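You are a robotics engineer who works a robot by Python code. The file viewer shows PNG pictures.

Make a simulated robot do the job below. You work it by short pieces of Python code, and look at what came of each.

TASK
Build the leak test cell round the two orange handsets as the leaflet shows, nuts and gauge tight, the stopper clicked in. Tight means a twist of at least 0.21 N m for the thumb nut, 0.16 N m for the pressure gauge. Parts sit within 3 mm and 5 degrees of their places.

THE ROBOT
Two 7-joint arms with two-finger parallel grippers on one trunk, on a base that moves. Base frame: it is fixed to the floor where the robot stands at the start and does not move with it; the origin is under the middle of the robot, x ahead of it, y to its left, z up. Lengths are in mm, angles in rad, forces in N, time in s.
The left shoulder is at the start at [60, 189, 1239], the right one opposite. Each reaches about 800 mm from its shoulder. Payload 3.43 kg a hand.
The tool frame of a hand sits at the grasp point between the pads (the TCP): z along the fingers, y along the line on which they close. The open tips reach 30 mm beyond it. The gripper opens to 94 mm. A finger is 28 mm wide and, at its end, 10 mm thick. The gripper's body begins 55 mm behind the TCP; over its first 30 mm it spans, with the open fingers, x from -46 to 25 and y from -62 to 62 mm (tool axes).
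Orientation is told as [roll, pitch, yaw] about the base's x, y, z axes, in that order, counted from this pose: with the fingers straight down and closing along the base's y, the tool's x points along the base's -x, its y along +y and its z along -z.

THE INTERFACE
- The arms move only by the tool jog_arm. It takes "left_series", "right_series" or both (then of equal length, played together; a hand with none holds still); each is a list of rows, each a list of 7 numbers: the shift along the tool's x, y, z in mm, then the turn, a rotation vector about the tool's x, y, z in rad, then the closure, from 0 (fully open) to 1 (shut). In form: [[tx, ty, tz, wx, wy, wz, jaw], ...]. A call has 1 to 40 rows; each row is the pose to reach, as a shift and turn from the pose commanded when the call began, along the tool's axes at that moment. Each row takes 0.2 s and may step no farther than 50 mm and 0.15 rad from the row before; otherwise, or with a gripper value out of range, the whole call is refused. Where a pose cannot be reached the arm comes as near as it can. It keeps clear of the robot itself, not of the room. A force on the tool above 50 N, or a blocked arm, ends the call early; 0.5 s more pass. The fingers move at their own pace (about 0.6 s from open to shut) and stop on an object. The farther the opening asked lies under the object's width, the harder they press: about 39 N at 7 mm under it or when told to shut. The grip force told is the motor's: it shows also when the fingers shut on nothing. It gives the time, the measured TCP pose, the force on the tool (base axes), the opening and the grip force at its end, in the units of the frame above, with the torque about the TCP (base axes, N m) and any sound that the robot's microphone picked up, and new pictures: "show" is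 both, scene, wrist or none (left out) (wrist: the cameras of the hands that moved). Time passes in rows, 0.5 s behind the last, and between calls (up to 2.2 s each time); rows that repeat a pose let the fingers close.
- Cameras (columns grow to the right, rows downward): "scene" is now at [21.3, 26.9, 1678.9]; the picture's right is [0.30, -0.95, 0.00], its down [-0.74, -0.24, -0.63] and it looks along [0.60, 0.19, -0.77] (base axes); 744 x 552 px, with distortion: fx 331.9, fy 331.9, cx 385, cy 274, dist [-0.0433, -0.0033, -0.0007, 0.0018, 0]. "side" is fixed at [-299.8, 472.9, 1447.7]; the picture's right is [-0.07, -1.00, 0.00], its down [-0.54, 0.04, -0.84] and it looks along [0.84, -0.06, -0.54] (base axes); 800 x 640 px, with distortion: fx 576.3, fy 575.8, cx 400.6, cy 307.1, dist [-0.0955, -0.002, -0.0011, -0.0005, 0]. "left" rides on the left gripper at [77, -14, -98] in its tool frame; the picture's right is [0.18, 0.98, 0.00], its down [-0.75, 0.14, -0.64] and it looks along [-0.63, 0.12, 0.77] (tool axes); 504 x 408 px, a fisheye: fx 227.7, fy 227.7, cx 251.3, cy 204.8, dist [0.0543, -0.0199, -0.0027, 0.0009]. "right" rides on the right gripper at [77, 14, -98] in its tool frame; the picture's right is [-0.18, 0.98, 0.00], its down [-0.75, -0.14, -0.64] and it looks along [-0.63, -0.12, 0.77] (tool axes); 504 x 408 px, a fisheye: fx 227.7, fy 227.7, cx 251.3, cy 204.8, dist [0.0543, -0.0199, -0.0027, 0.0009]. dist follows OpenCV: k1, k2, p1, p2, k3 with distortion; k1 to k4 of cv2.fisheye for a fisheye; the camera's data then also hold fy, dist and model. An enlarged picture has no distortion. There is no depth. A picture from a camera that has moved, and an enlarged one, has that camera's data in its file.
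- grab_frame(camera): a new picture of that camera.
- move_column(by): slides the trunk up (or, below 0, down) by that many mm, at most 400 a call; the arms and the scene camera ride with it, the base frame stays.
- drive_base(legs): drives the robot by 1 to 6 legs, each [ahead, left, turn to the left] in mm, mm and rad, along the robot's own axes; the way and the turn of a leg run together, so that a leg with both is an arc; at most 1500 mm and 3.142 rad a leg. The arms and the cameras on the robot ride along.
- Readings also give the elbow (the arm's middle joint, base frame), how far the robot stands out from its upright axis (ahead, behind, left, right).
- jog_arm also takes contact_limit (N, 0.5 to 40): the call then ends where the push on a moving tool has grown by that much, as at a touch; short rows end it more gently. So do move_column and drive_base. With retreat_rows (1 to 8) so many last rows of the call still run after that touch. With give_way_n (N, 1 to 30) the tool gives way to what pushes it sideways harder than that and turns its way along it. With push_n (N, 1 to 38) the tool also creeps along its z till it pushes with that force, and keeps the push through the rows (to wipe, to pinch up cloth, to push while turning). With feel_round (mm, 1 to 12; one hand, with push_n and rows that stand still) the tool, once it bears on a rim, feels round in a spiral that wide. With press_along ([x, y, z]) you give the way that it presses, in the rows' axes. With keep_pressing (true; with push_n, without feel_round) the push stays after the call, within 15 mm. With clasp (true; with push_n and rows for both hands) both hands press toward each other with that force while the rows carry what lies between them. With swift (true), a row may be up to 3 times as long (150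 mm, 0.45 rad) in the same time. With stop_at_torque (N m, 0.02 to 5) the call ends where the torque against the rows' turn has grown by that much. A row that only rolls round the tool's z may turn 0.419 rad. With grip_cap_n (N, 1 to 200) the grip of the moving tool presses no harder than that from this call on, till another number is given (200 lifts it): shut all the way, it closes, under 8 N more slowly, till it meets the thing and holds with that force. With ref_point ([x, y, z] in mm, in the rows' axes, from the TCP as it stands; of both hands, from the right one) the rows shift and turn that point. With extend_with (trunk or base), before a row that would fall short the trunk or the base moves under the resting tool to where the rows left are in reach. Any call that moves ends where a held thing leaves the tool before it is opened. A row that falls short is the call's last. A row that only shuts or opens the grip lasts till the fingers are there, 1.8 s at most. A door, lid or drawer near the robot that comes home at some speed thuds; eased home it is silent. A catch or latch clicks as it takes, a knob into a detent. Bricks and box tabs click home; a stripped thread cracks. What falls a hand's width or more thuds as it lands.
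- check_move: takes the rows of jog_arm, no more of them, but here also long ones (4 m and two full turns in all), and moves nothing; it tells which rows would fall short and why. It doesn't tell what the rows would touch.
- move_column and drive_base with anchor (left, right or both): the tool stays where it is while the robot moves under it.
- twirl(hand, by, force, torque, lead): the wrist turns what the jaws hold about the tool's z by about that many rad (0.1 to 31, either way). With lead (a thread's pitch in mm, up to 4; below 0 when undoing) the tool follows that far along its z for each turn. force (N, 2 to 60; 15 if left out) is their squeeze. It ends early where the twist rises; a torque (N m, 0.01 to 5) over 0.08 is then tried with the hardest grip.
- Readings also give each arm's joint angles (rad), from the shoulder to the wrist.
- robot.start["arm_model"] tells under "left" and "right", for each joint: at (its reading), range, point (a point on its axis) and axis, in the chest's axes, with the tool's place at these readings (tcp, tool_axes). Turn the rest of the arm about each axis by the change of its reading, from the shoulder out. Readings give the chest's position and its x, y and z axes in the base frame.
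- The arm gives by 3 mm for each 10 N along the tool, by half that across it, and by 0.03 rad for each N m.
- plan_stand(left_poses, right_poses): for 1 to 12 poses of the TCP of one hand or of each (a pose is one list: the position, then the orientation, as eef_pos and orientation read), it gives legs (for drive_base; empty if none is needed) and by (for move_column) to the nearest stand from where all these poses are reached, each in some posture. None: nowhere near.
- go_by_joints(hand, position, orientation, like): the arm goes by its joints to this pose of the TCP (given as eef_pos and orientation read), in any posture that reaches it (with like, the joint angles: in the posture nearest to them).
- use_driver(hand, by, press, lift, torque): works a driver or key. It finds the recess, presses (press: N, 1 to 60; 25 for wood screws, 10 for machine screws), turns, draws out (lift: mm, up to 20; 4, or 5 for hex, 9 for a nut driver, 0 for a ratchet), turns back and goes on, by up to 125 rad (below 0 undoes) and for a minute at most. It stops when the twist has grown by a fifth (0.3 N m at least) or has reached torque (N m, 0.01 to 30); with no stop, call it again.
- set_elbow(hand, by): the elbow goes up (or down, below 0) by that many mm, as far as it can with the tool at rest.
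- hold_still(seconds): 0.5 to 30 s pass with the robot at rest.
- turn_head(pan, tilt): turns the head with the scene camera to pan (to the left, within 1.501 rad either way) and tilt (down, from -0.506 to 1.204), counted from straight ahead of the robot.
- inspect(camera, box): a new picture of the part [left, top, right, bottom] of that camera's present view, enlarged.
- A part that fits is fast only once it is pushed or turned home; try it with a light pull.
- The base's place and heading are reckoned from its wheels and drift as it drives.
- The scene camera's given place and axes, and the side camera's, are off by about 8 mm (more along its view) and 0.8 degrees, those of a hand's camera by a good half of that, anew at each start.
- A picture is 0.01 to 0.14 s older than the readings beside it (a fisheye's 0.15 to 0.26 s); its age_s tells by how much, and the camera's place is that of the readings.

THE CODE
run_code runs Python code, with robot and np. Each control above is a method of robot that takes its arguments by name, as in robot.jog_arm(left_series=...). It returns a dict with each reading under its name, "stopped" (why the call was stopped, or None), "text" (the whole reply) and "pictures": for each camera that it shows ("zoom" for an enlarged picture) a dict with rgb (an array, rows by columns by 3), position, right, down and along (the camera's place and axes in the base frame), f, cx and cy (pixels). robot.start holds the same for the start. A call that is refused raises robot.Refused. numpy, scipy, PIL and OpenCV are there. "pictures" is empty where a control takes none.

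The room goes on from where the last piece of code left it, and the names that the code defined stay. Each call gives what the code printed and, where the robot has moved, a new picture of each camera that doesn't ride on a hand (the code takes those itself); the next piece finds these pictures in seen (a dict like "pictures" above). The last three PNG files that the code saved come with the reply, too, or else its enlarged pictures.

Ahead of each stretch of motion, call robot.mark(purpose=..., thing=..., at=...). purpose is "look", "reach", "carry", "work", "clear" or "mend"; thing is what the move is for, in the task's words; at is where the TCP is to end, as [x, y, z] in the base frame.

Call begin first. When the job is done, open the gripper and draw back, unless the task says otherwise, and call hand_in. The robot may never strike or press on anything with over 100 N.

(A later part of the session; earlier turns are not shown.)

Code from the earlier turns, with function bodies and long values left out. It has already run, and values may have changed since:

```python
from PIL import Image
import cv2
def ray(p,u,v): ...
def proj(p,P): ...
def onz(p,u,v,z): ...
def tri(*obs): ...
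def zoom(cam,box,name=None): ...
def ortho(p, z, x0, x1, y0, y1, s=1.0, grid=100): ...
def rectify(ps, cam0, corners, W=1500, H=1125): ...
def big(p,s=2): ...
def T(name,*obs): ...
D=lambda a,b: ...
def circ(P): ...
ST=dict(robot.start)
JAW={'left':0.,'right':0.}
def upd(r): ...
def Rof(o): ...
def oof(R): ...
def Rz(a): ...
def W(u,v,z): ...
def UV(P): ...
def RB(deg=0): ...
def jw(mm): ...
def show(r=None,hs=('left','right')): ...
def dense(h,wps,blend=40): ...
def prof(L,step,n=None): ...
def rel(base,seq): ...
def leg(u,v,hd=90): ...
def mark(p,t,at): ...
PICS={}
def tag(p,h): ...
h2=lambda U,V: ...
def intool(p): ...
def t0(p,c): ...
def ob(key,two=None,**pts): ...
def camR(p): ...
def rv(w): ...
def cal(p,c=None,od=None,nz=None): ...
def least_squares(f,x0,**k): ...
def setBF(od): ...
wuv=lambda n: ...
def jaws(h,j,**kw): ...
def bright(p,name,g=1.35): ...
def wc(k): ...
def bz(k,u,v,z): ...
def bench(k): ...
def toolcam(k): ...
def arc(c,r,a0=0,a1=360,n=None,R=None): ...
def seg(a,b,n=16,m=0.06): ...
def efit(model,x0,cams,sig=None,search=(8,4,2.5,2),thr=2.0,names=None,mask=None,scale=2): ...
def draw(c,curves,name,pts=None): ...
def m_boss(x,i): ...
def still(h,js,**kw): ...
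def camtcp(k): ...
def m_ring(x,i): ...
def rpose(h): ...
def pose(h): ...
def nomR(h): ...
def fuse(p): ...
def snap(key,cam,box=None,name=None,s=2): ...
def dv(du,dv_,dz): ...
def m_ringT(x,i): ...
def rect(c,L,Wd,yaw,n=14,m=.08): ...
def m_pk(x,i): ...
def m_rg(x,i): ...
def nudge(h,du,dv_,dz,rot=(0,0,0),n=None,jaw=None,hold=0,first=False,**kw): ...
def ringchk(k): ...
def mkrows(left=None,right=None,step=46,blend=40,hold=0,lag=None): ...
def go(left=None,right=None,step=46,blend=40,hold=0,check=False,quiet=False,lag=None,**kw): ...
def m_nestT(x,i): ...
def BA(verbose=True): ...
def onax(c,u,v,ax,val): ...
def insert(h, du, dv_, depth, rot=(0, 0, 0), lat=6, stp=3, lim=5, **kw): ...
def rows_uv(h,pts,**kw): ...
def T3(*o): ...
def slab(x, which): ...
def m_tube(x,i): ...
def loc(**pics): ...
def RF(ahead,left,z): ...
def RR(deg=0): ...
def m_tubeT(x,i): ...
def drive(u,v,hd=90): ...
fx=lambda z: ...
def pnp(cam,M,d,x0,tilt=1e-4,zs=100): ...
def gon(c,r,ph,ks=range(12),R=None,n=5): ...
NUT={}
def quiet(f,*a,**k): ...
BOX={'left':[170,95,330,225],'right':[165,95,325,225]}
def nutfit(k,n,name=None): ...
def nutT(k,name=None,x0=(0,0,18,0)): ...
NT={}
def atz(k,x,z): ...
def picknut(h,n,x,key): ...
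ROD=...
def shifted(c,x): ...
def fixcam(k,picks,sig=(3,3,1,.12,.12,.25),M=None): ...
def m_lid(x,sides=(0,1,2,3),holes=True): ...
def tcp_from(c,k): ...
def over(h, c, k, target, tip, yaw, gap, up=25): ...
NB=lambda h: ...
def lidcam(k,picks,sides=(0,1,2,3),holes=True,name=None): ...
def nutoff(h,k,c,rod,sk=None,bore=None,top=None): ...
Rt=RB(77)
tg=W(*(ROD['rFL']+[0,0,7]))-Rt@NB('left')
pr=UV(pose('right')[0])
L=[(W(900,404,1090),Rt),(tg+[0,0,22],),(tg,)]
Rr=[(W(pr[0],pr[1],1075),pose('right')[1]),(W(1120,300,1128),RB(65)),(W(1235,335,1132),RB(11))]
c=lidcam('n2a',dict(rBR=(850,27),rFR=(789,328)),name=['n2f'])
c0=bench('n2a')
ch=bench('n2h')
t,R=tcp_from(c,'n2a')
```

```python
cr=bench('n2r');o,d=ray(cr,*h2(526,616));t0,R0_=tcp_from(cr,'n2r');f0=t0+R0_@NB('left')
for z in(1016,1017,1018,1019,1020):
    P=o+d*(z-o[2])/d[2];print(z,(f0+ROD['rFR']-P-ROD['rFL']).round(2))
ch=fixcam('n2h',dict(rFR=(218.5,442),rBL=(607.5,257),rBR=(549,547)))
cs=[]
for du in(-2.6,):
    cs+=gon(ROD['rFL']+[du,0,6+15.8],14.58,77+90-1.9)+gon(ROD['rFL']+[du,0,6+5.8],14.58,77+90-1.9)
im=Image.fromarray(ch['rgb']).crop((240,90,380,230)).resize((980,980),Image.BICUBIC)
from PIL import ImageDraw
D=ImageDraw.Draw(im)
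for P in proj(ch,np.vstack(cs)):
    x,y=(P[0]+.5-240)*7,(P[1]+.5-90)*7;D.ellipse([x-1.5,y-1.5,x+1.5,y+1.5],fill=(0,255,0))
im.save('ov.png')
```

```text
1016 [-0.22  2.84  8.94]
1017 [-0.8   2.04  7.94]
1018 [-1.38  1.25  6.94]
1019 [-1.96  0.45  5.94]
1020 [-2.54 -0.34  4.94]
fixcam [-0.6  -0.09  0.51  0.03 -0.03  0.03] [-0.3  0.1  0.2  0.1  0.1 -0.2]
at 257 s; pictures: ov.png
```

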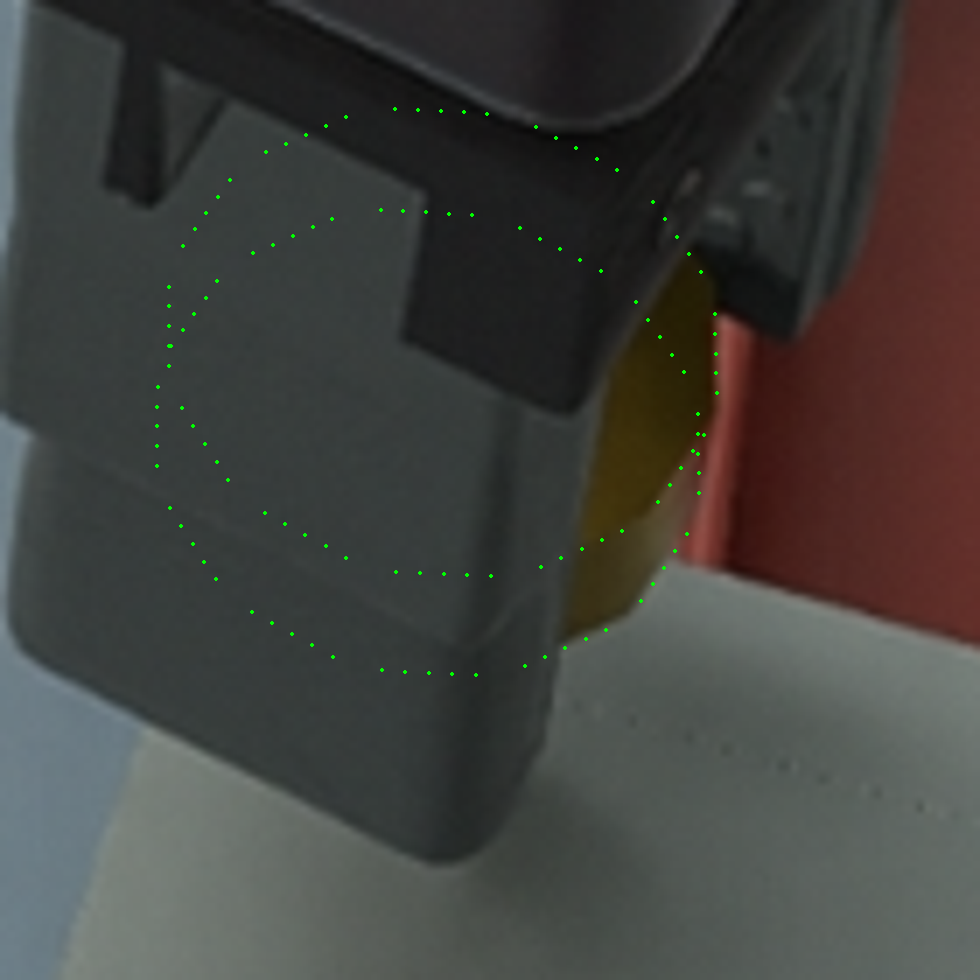

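```python
mark('carry','thumb nut',pose('left')[0]+dv(2.2,0,-22.5))
r=insert('left',2.2,0,24,lat=3,stp=1.5,lim=3.5)
snap('n2s2','side',[520,120,565,156],'n2s2')
```

```text
stopped: stopped in row 16 (left hand): the force on the tool changed by as much as was asked; the commanded pose now lies on the row's line, as far along as the tool got | t 261.2 [("left joints allow a turn about the tool's z of", [4.538, -1.222]), ('stopped in row 16 (left hand)', "the force on the tool changed by as much as was asked; the commanded pose now lies on the row's line, as far along as the tool got")]
left uvz [ 976.6  408.3 1037.3] rpy [-0.06 -0.17 77.23] F [ 0.1  0.  -1.4] M [-0.02  0.02  0.  ] w 27.1 g 39.0 q [-0.302, 0.445, 0.485, 1.669, -0.007, 0.541, 1.646] elb [ 930.  244. 1457.]
base [1058.7  -21.4    0. ] 90.63 chest z 1246.1
at 261 s; pictures: scene, side, n2s2.png
```

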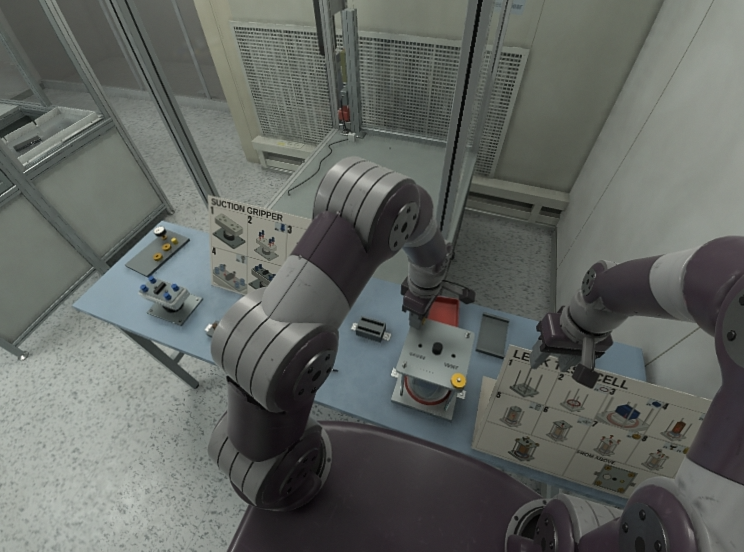

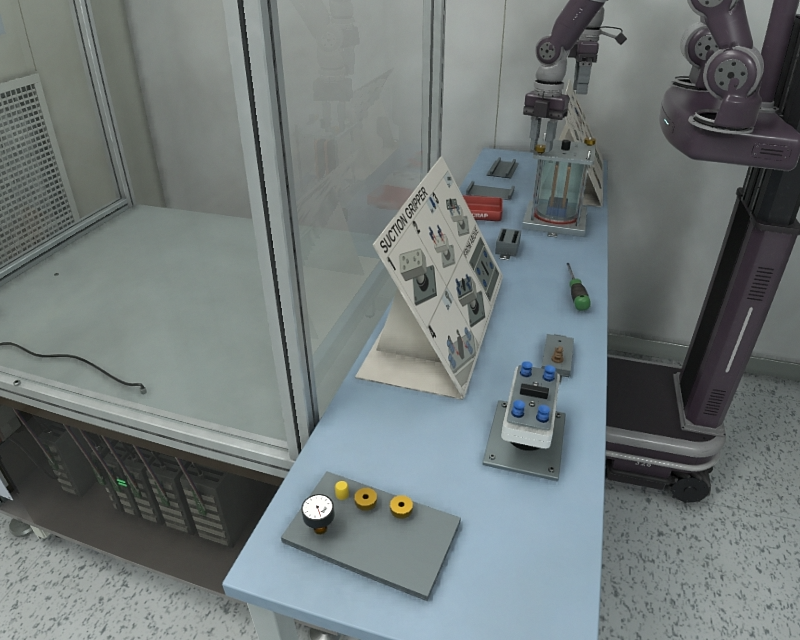

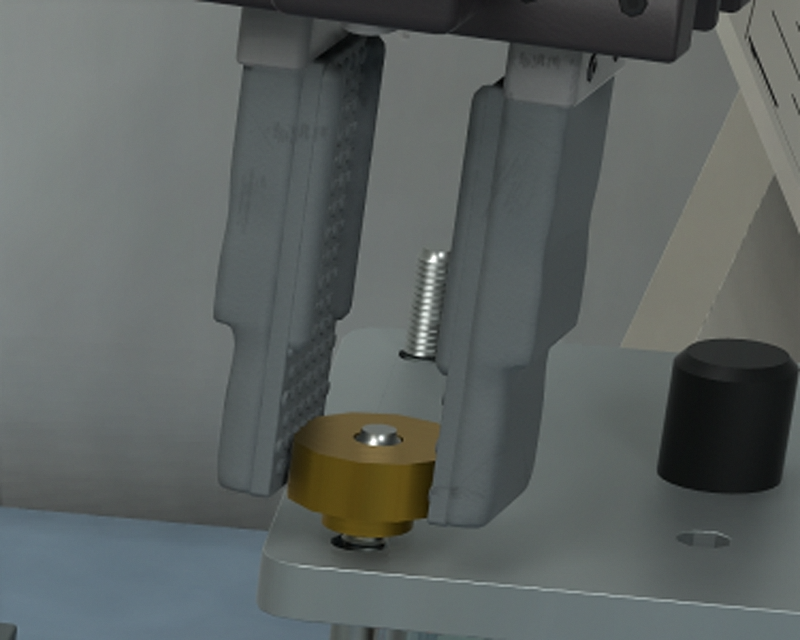

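```python
mark('work','thumb nut',pose('left')[0]+[0,0,-3.3])
r=upd(robot.twirl(hand='left',by=19,force=15,torque=0.28,lead=1.25));JAW['left']=jw(ST['left_grip_width']);show(r,['left']);print(r['text'][-300:])
snap('n2s3','side',[520,120,565,156],'n2s3')
snap('m2w','side',[500,120,640,232],'m2w')
```

```text
stopped: None | t 300.0 [('left_mean force', [-0.95, 0.07, -0.16]), ('right_mean force', [-0.17, 0.1, -0.39]), ('fingers rolled', 19.007), ('strokes', 7)]
left uvz [ 977.32  407.51 1035.9 ] rpy [   0.34    0.06 -112.24] F [0.4 0.5 1.3] M [-0.    0.06  0.04] w 42.2 g 0.0 q [-0.3, 0.419, 0.546, 1.628, 0.0, 0.543, -1.667] elb [ 927.  242. 1454.]
base [1058.7  -21.4    0. ] 90.63 chest z 1246.2
up): [-819.0, 171.0]
robot x, y, heading: [960.2, -388.4, 1.224]
stands out: [484.0, 262.0, 270.0, 257.0]
chest position: [958.5, -386.6, 1246.2]
chest axes: [[0.3414, 0.9399, -0.0014], [-0.9399, 0.3414, 0.0005], [0.0009, 0.0011, 1.0]]
head pan, tilt: [0.309, 0.883]
fingers rolled: 19.007
strokes: 7
at 300 s; pictures: scene, side, n2s3.png, m2w.png
```

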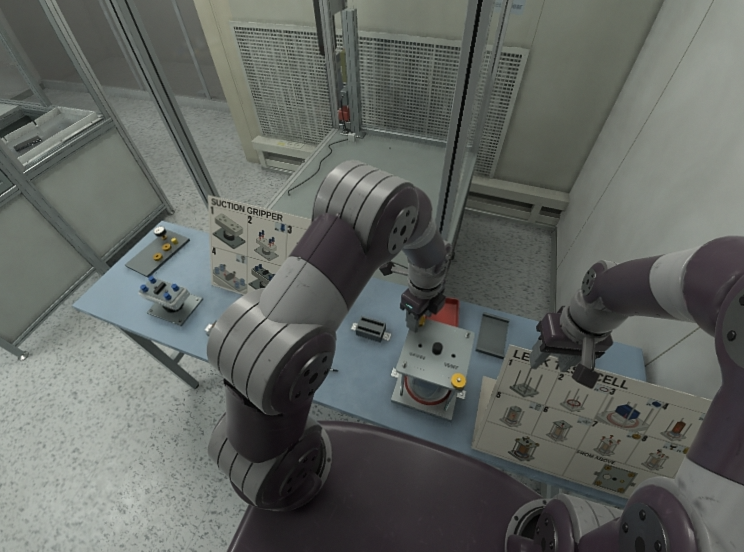

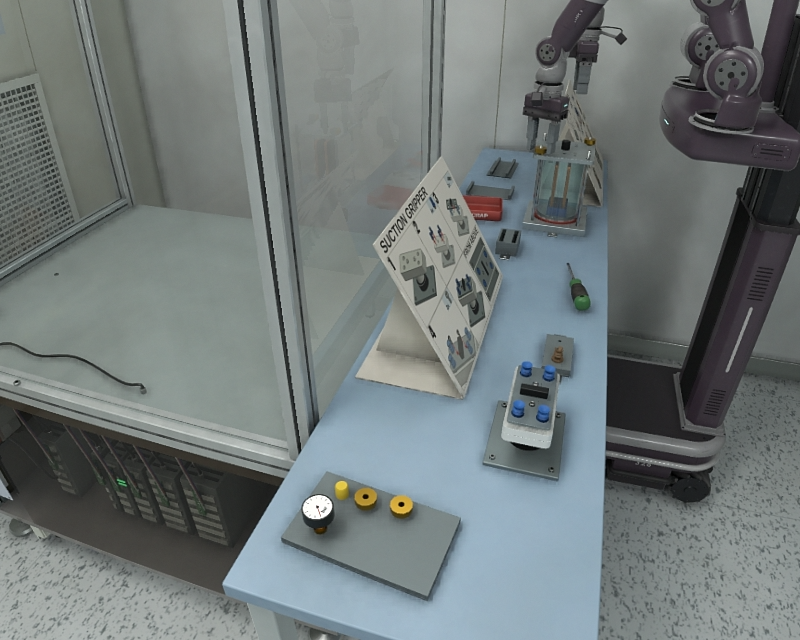

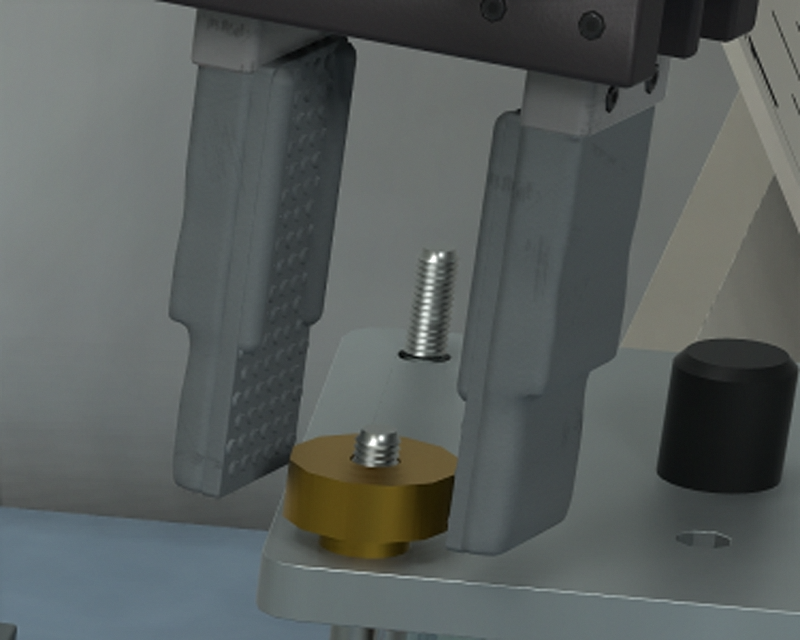

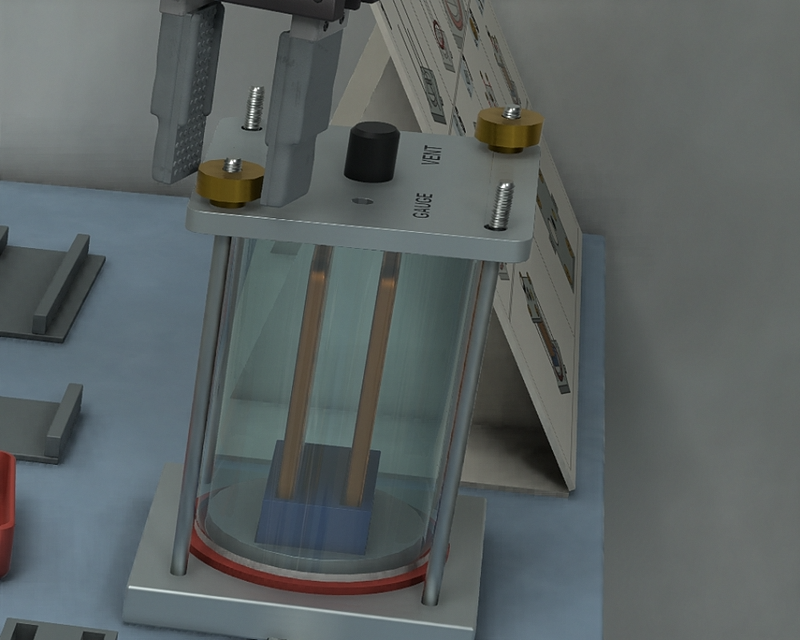

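```python
def shift(k1,k2,box):
    a,b=[cv2.cvtColor(PICS[k]['rgb'],cv2.COLOR_RGB2GRAY).astype(np.float32)[box[1]:box[3],box[0]:box[2]] for k in(k1,k2)]
    w=np.eye(2,3,dtype=np.float32)
    try: cc,w=cv2.findTransformECC(a,b,w,cv2.MOTION_TRANSLATION,(3,200,1e-6),None,5)
    except Exception as e: return None
    return w[:,2].round(2),round(cc,3)
print('corner',shift('n2s','n2s3',(245,560,320,630)),'hole',shift('n2s','n2s3',(660,520,750,560)),'knob',shift('n2s','n2s3',(650,420,790,505)),'rod',shift('n2s2','n2s3',(405,240,440,300)))
snap('m2','side',[560,115,620,163],'m2')
print('nut1',shift('m1','m2',(325,290,480,400)),'rFR hole',shift('m1','m2',(325,570,460,635)),'vent txt',shift('m1','m2',(185,395,250,445)))
print(r['text'][:900])
```

```text
corner (array([-0.26,  1.85], dtype=float32), 0.734) hole (array([-0.46,  0.08], dtype=float32), 0.815) knob (array([-0.38,  0.06], dtype=float32), 0.989) rod (array([-0.11,  0.03], dtype=float32), 0.996)
nut1 (array([-0.29,  0.19], dtype=float32), 0.913) rFR hole (array([ 0.41, -0.11], dtype=float32), 0.907) vent txt (array([-0.79, -0.31], dtype=float32), 0.865)
clock: 300.0
left_eef_pos: [1034.2, 41.8, 1035.9]
left_orientation: [0.006, 0.001, -0.746]
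left_wrist_force: [0.5, 0.3, 1.3]
left_mean force: [-0.95, 0.07, -0.16]
left_ft_torque: [0.02, 0.06, 0.04]
left_grip_width: 42.2
left_grasp_force: 0.0
left_joint angles: [-0.3, 0.419, 0.546, 1.628, 0.0, 0.543, -1.667]
left_elbow: [928.7, -95.4, 1454.3]
right_eef_pos: [1249.4, -116.8, 1132.2]
right_orientation: [0.004, 0.004, 1.405]
right_wrist_force: [0.2, 1.0, -0.8]
right_mean force: [-0.17, 0.1, -0.39]
right_ft_torque: [-0.02, -0.01, -0.01]
right_grip_width: 42.4
right_grasp_force: 0.1
right_joint angles: [-0.019, 0.007, 0.459, 2.028, 0.007, 0.651, -0.169]
right_elbow: [1190.1, -298.1, 1532.8]
trunk travel left (down, up): [-819.0, 171.0]
robot x, y, heading: [960.2, -388.4, 1.224]
stands out: [484.0, 262.0, 270.0, 257.0]
chest position: [958.5, -386.6, 1246.2]
chest axes: [[0.3414, 0.9399, -0.00
at 300 s; pictures: m2.png
```

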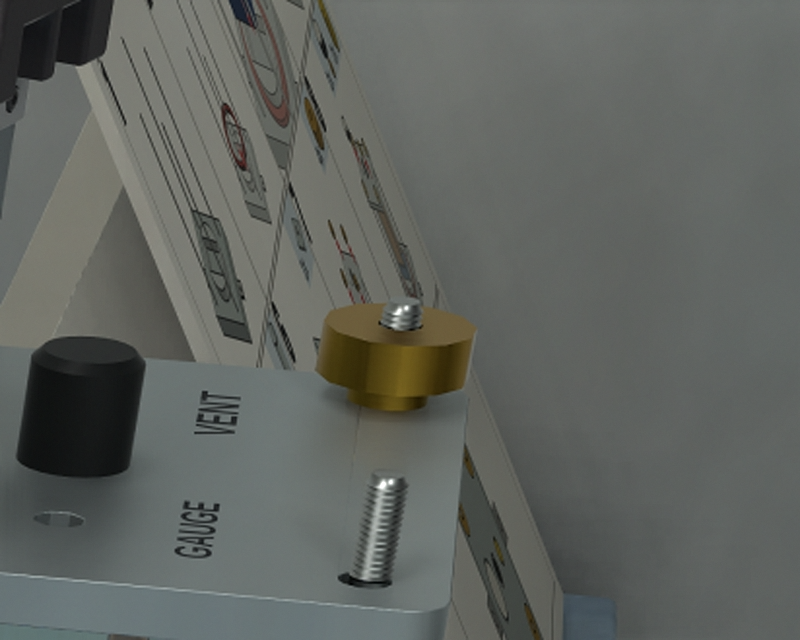

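```python
mark('work','thumb nut',pose('left')[0]+[0,0,-1.0])
r=upd(robot.twirl(hand='left',by=5.5,force=15,torque=0.28,lead=1.25));JAW['left']=jw(ST['left_grip_width']);show(r,['left']);print(r['text'][-400:])
snap('n2s4','side',[520,120,565,156],'n2s4')
snap('m3w','side',[500,120,640,232],'m3w')
print('corner',shift('n2s','n2s4',(245,560,320,630)),'hole',shift('n2s','n2s4',(660,520,750,560)),'knob',shift('n2s','n2s4',(650,420,790,505)))
```

```text
stopped: the twist at the wrist rose to the torque asked for | t 309.7 [('left_mean force', [0.22, 0.03, -0.67]), ('right_mean force', [0.09, -0.07, -0.26]), ('fingers rolled', 1.03), ('strokes', 2)]
left uvz [ 976.82  407.43 1036.2 ] rpy [   0.06    0.11 -119.41] F [ 0.3 -0.2 -0.1] M [ 0.01 -0.02 -0.04] w 42.7 g 0.0 q [-0.3, 0.419, 0.548, 1.627, -0.003, 0.546, -1.791] elb [ 927.  242. 1454.]
base [1058.6  -21.3    0. ] 90.63 chest z 1246.2
.1, -298.1, 1532.8]
trunk travel left (down, up): [-819.0, 171.0]
robot x, y, heading: [960.2, -388.3, 1.224]
stands out: [485.0, 262.0, 270.0, 257.0]
chest position: [958.3, -386.6, 1246.2]
chest axes: [[0.3413, 0.94, -0.0014], [-0.94, 0.3413, 0.0003], [0.0008, 0.0012, 1.0]]
head pan, tilt: [0.309, 0.883]
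fingers rolled: 1.03
strokes: 2
stopped: the twist at the wrist rose to the torque asked for
corner (array([-0.71,  2.92], dtype=float32), 0.82) hole (array([-0.56,  0.03], dtype=float32), 0.958) knob (array([-0.91, -0.31], dtype=float32), 0.995)
at 310 s; pictures: scene, side, n2s4.png, m3w.png
```

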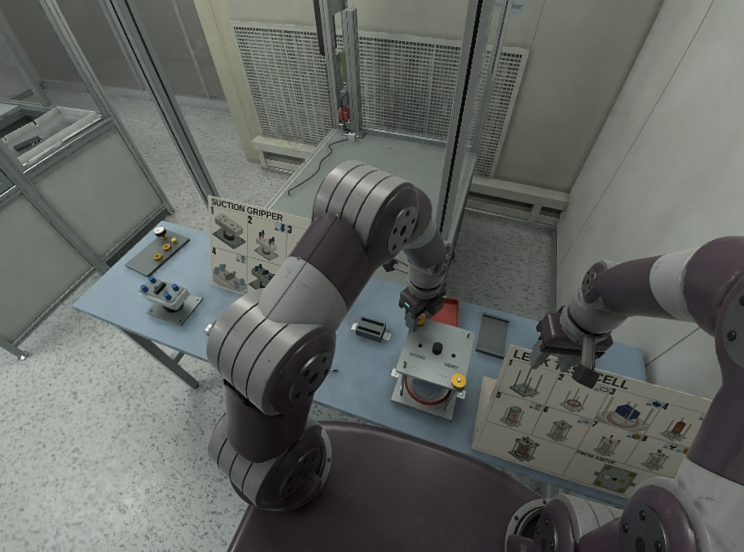

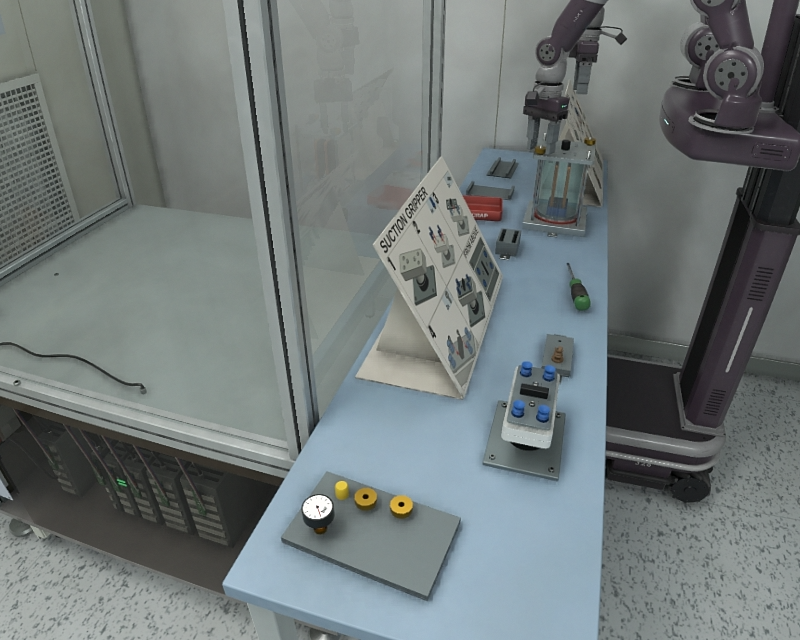

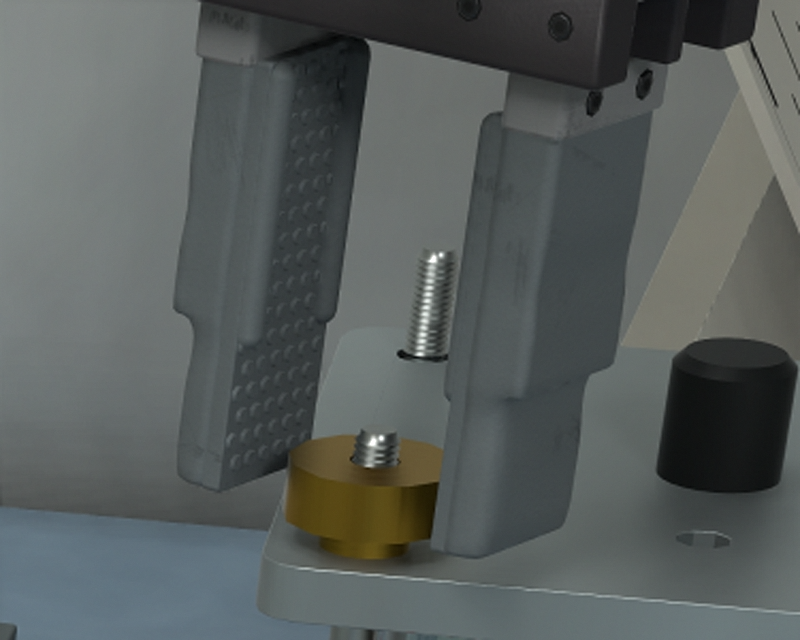

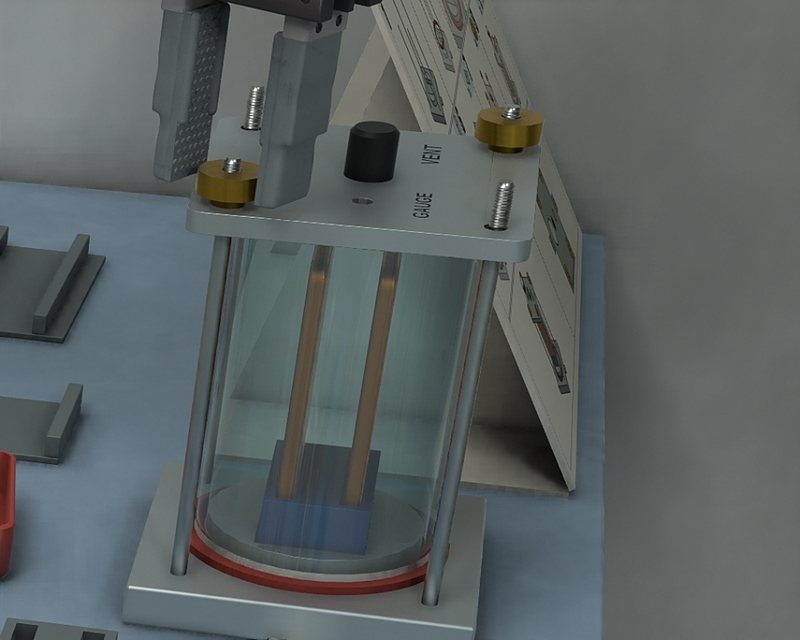

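```python
pl=UV(pose('left')[0]);tg=W(935,400,1108)
mark('clear','thumb nut',tg)
r=go(left=[(W(pl[0],pl[1],1066),pose('left')[1]),(tg,RB(-55))],step=30,blend=8)
assert r['stopped'] is None
mark('reach','thumb nut',W(11.9,523.9,847))
r=drive(115,-10)
snap('t3','scene',None,'t3')
ct=bench('t3');print({n:proj(ct,wuv(n))[0].round(0) for n in('nut3','nut4','gauge','stop','ta','tb','tc','td','s1','s2')})
snap('t3l','left',None,'t3l')
```

```text
stopped: None | t 313.3 [("left joints allow a turn about the tool's z of", [2.094, -3.665])]
left uvz [ 934.35  400.52 1107.7 ] rpy [  0.23  -0.29 -55.18] F [-0.9  0.9 -0.3] M [-0.02 -0.01 -0.02] w 42.7 g 0.1 q [-0.195, 0.234, 0.487, 1.724, -0.002, 0.691, -0.777] elb [ 900.  199. 1498.]
base [1058.6  -21.3    0. ] 90.63 chest z 1246.2
stopped: None | t 318.5 []
left uvz [  -8.02  411.95 1107.1 ] rpy [  0.17  -0.17 -55.41] F [-0.2  0.7  0.2] M [ 0.   -0.03 -0.02] w 42.7 g 0.2 q [-0.195, 0.232, 0.487, 1.724, -0.002, 0.691, -0.777] elb [ -47.  211. 1496.]
right uvz [ 292.66  345.   1131.9 ] rpy [ 0.23  0.23 10.88] F [ 0.5 -0.8 -0.2] M [-0.01  0.02 -0.04] w 42.4 g 0.0 q [-0.019, 0.007, 0.459, 2.028, 0.007, 0.651, -0.169] elb [ 298.  153. 1532.]
base [110.5 -11.5   0. ] 90.05 chest z 1247.2
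{'nut3': array([412., 335.]), 'nut4': array([416., 321.]), 'gauge': array([403., 300.]), 'stop': array([421., 311.]), 'ta': array([371., 346.]), 'tb': array([398., 295.]), 'tc': array([433., 308.]), 'td': array([409., 363.]), 's1': array([443., 414.]), 's2': array([450., 383.])}
at 318 s; pictures: scene, side, t3.png, t3l.png
```

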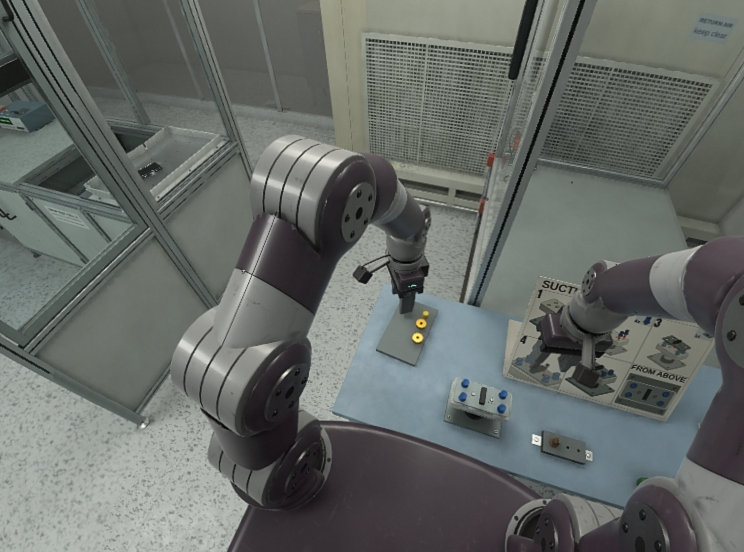

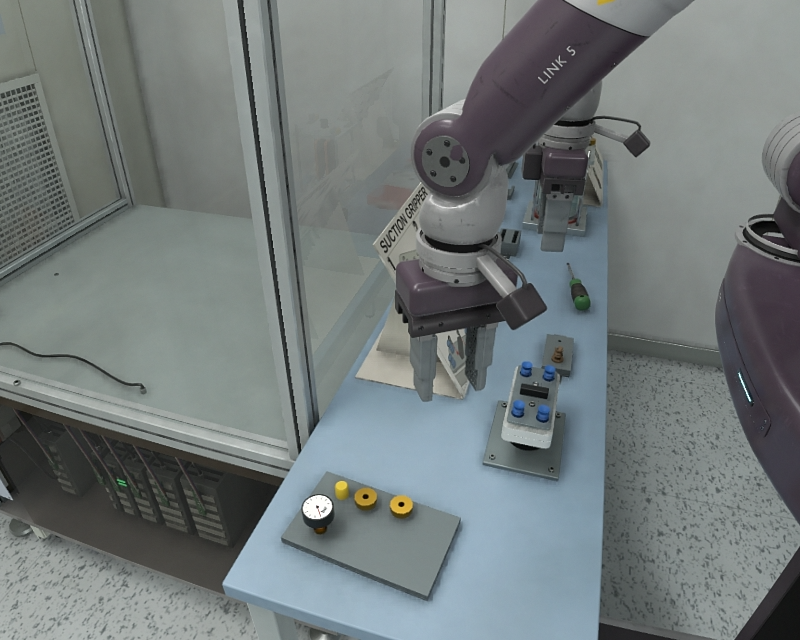

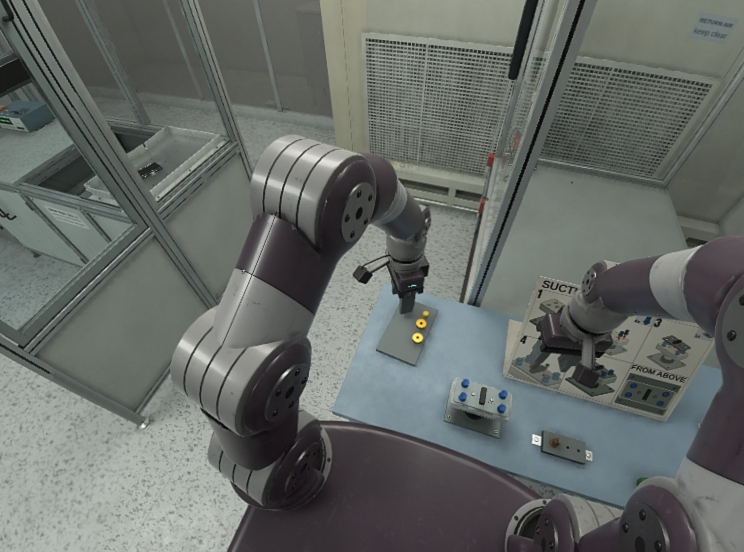

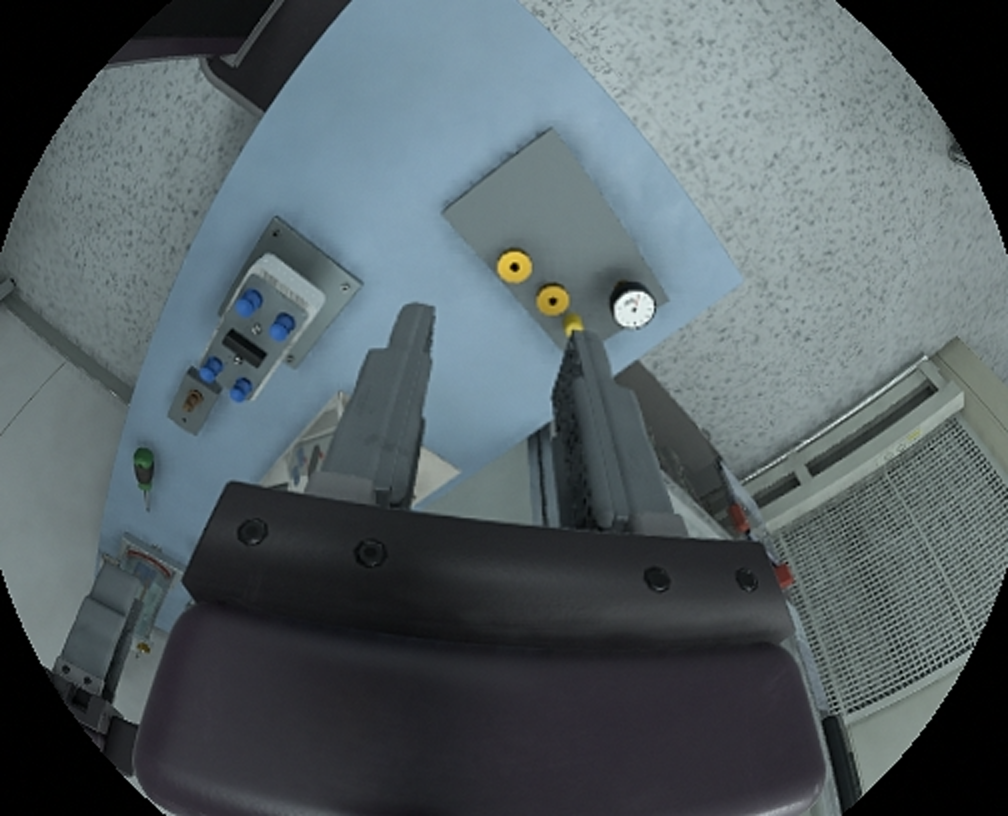

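```python
loc(t3l=dict(nut3=(514,266.5),nut4=(552.5,300.5),gauge=(634,308),ta=(551,127),td=(442,211),tb=(669,300),s1=(275,233),s2=(345,286)))
show();print(NUT)
n=[k for k in NUT if abs(NUT[k][1]-523.9)<3][0];N4=n;N3=[k for k in NUT if abs(NUT[k][1]-475)<3 and NUT[k][0]>0][0]
x=NUT[n];mark('reach','thumb nut',W(x[0],x[1],845))
L=[(W(x[0],x[1],930),RB(18),jw(42)),(W(x[0],x[1],872),)]
rc=go(left=L,check=True)
if 'every row' in rc['text']:
    go(left=L,step=36,hold=1)
    snap('n4a','left',BOX['left']);x=nutfit('n4a',n,['n4f']);print(atz('n4a',x,827.3)-UV(pose('left')[0]))
```

```text
odo [ 4.8    7.584 -0.02 ] res [ 0.2 -0.3  0.1 -0.2 -0.   0.2  0.8 -0.4 -0.6  0.7  0.1 -0.1 -0.3 -0.  -0.4  0.3]
left uvz [ -26.82  416.28 1107.58] rpy [  0.21  -0.12 -55.63] F [-0.1  0.7  0.2] M [ 0.   -0.03 -0.02] w 42.7 g 0.2 q [-0.195, 0.232, 0.487, 1.724, -0.002, 0.691, -0.777] elb [ -66.  216. 1496.]
right uvz [ 273.46  347.75 1131.9 ] rpy [ 0.23  0.23 10.55] F [ 0.5 -0.8 -0.2] M [-0.01  0.02 -0.04] w 42.4 g 0.0 q [-0.019, 0.007, 0.459, 2.028, 0.007, 0.651, -0.169] elb [ 278.  156. 1532.]
base [89.2 -7.6  0. ] 89.72 chest z 1247.2
{'nut1': array([-14.246, 430.66 , 827.13 ,  14.557,  14.022,  10.07 ]), 'nut2': array([-32.771, 476.402, 827.133,  14.609, -12.961,  10.088]), 'nut3': array([ 13.658, 474.97 , 827.144,  14.545,  11.42 ,  10.076]), 'nut4': array([ 11.894, 523.874, 827.16 ,  14.549,  17.635,  10.098])}
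13 rows; every row is in reach
stopped: None | t 322.0 [("left joints allow a turn about the tool's z of", [3.491, -2.443])]
left uvz [ 12.86 523.07 870.7 ] rpy [ 0.    0.23 18.11] F [-0.5  0.1 -0.3] M [0.01 0.01 0.02] w 42.7 g 0.1 q [-0.232, 1.136, 0.408, 1.007, 0.002, 0.592, 0.545] elb [ -34.  348. 1282.]
base [89.3 -7.7  0. ] 89.72 chest z 1245.9
fit [ 11.52 524.84 824.08] n 84 med px 0.08 sd [0.05 0.09 0.17]
[  0.073  -0.522 -43.24 ]
at 322 s; pictures: scene, side, n4f.png
```

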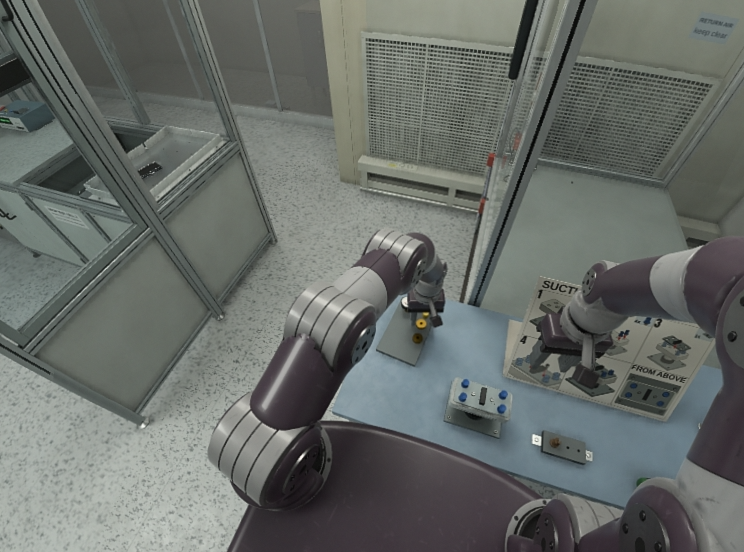

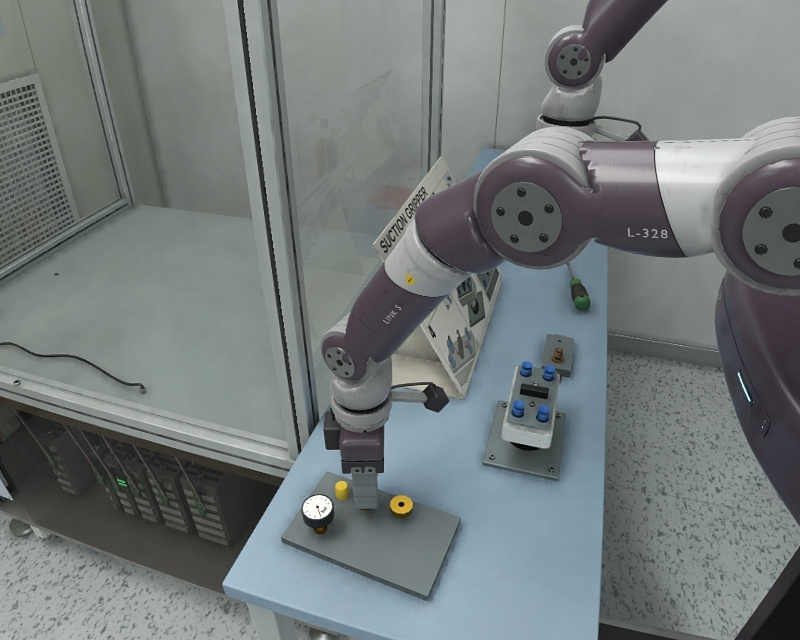

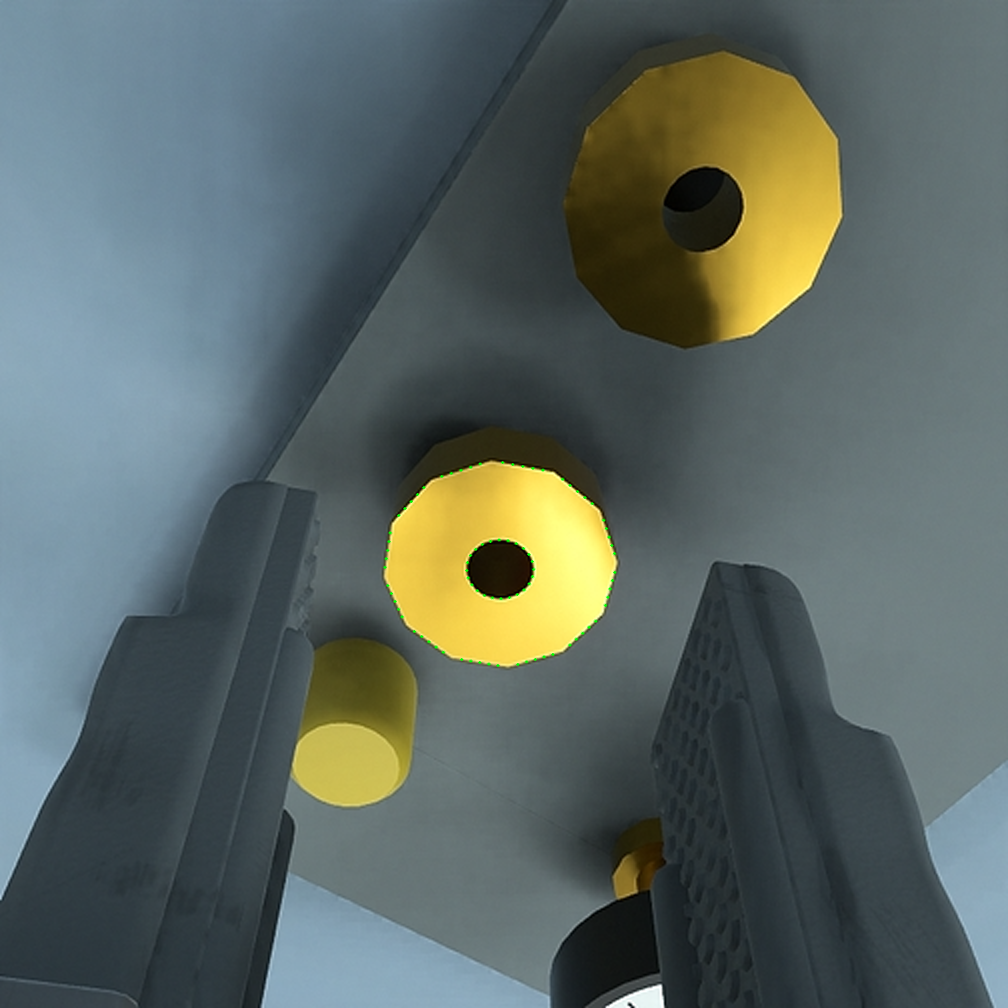

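```python
NT['left']=picknut('left',N4,atz('n4a',x,826.0),'p4')
```

```text
stopped: None | t 323.0 [("left joints allow a turn about the tool's z of", [3.491, -2.443])]
left uvz [  9.91 524.44 844.6 ] rpy [ 0.06 -0.23 18.11] F [ 0.6 -0.6  0.1] M [0.04 0.   0.01] w 37.8 g 0.0 q [-0.23, 1.222, 0.398, 0.948, -0.005, 0.572, 0.548] elb [ -29.  350. 1259.]
base [89.3 -7.7  0. ] 89.72 chest z 1245.9
fit [  9.55 524.84 825.25] n 83 med px 0.05 sd [0.04 0.08 0.13]
left to go [  0.413   0.009 -18.913]
stopped: None | t 323.6 [('left_mean force', [-0.13, -0.02, -0.03]), ('right_mean force', [0.16, 0.1, 0.14]), ("left joints allow a turn about the tool's z of", [3.491, -2.443])]
left uvz [ 10.87 524.15 844.9 ] rpy [ 0.06 -0.23 18.11] F [-0.1  0.1 -1. ] M [-0.04 -0.01  0.02] w 27.7 g 38.9 q [-0.23, 1.222, 0.396, 0.946, -0.005, 0.572, 0.55] elb [ -29.  350. 1259.]
base [89.3 -7.7  0. ] 89.72 chest z 1245.9
fit [-0.97 -0.12 17.78  0.74] n 71 med px 0.06 sd [0.11 0.03 0.16 0.66]
at 324 s; pictures: scene, side, a.png, b.png
```

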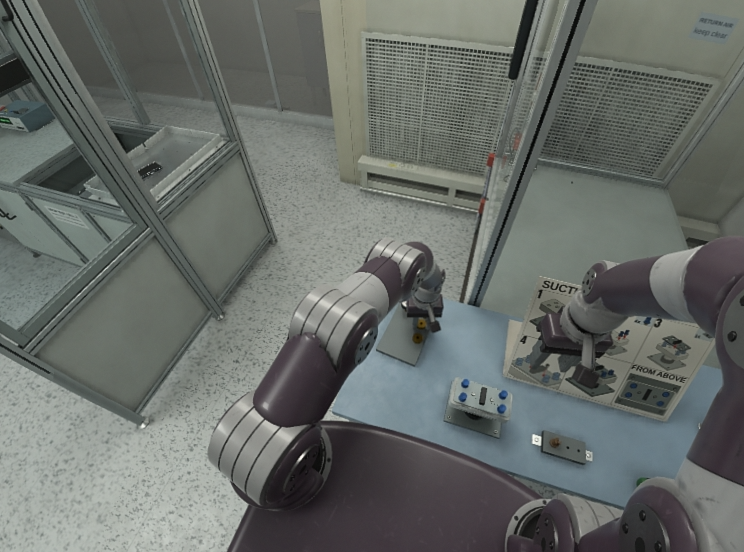

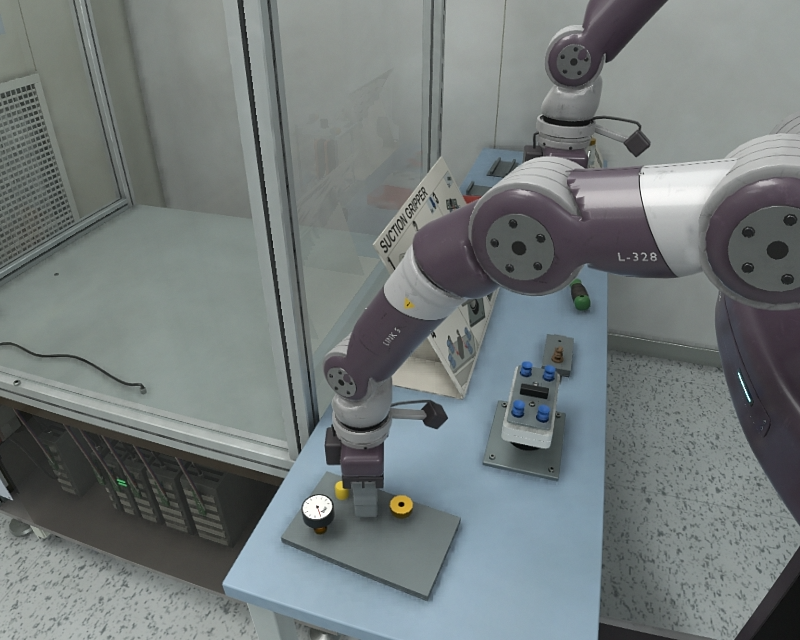

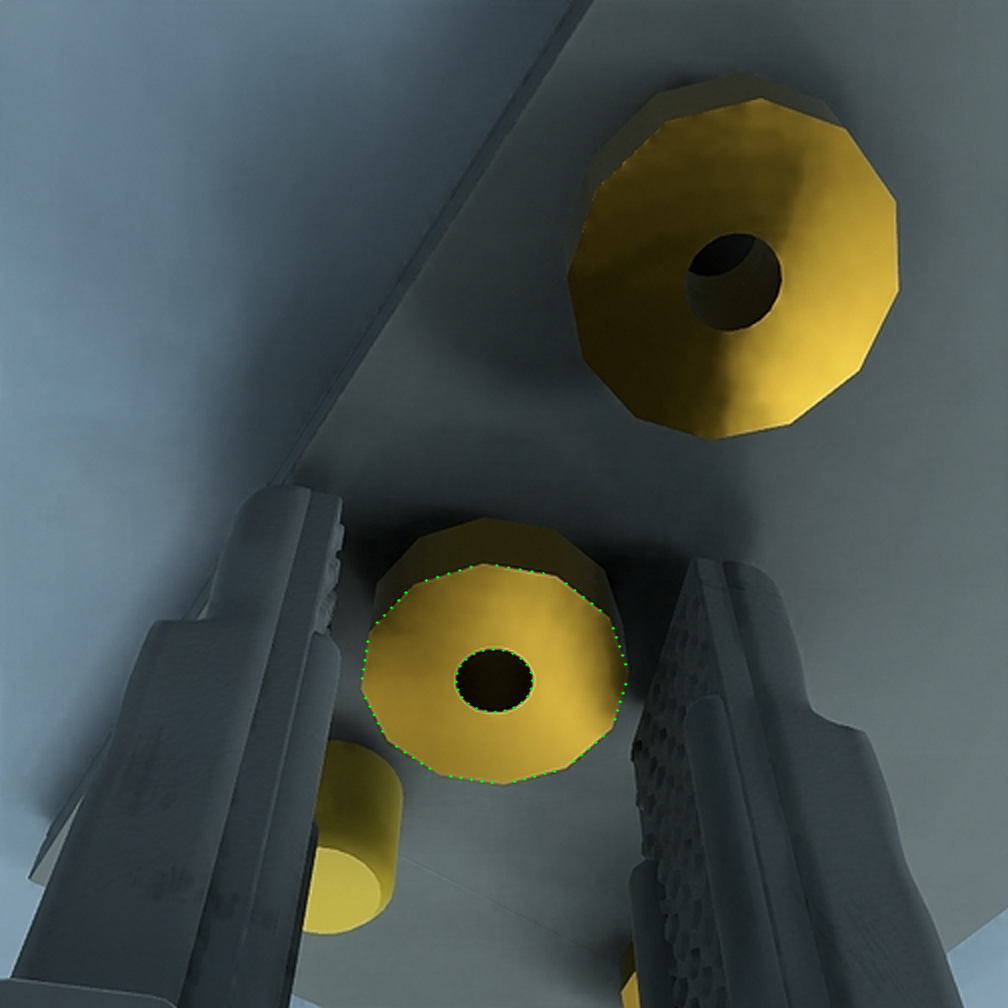

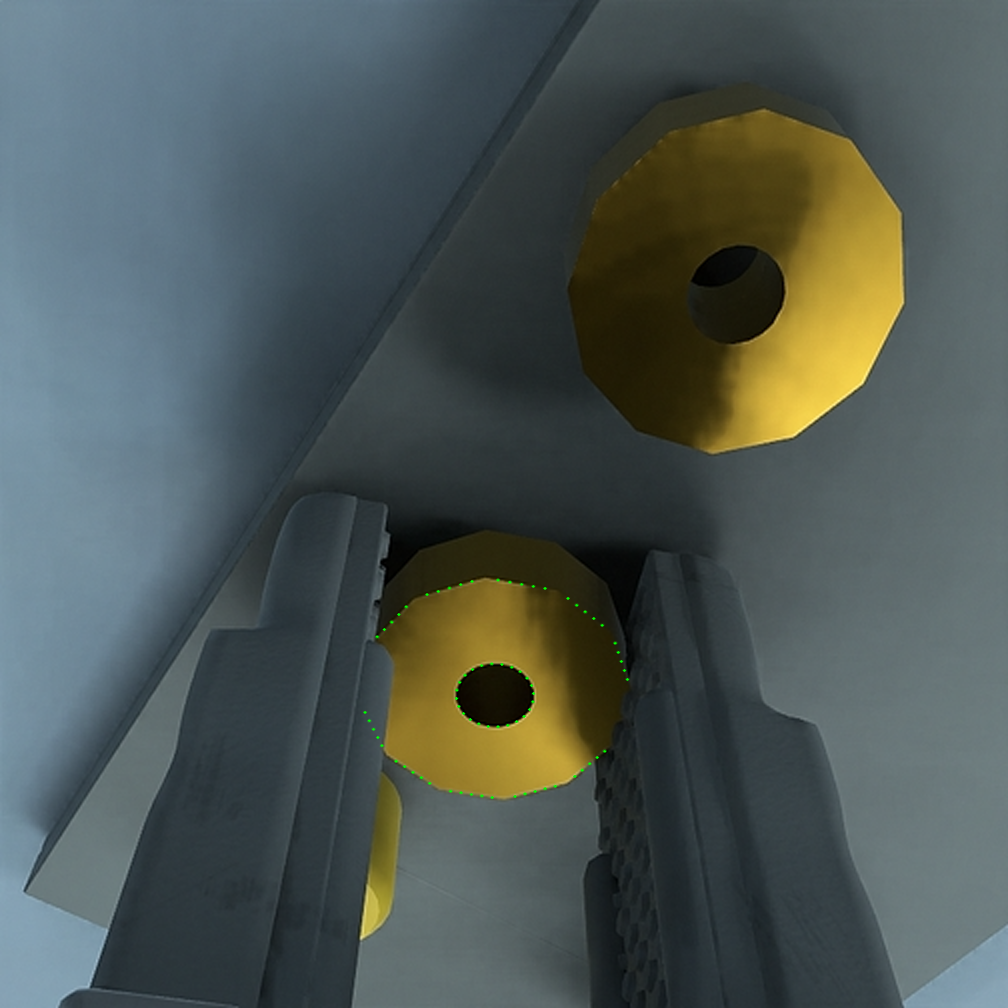

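```python
pl=UV(pose('left')[0]);x=NUT[N3]
L=[(W(pl[0],pl[1],915),pose('left')[1]),(W(-130,460,1020),RB(45)),(W(-225,390,1090),RB(77))]
Rr=[(W(130,390,1070),RB(11)),(W(x[0],x[1],930),RB(11),jw(42)),(W(x[0],x[1],872),)]
go(left=L,right=Rr,check=True,step=36)
```

```text
least hand distance 211
15 rows; every row is in reach
at 324 s; pictures: scene, side
```

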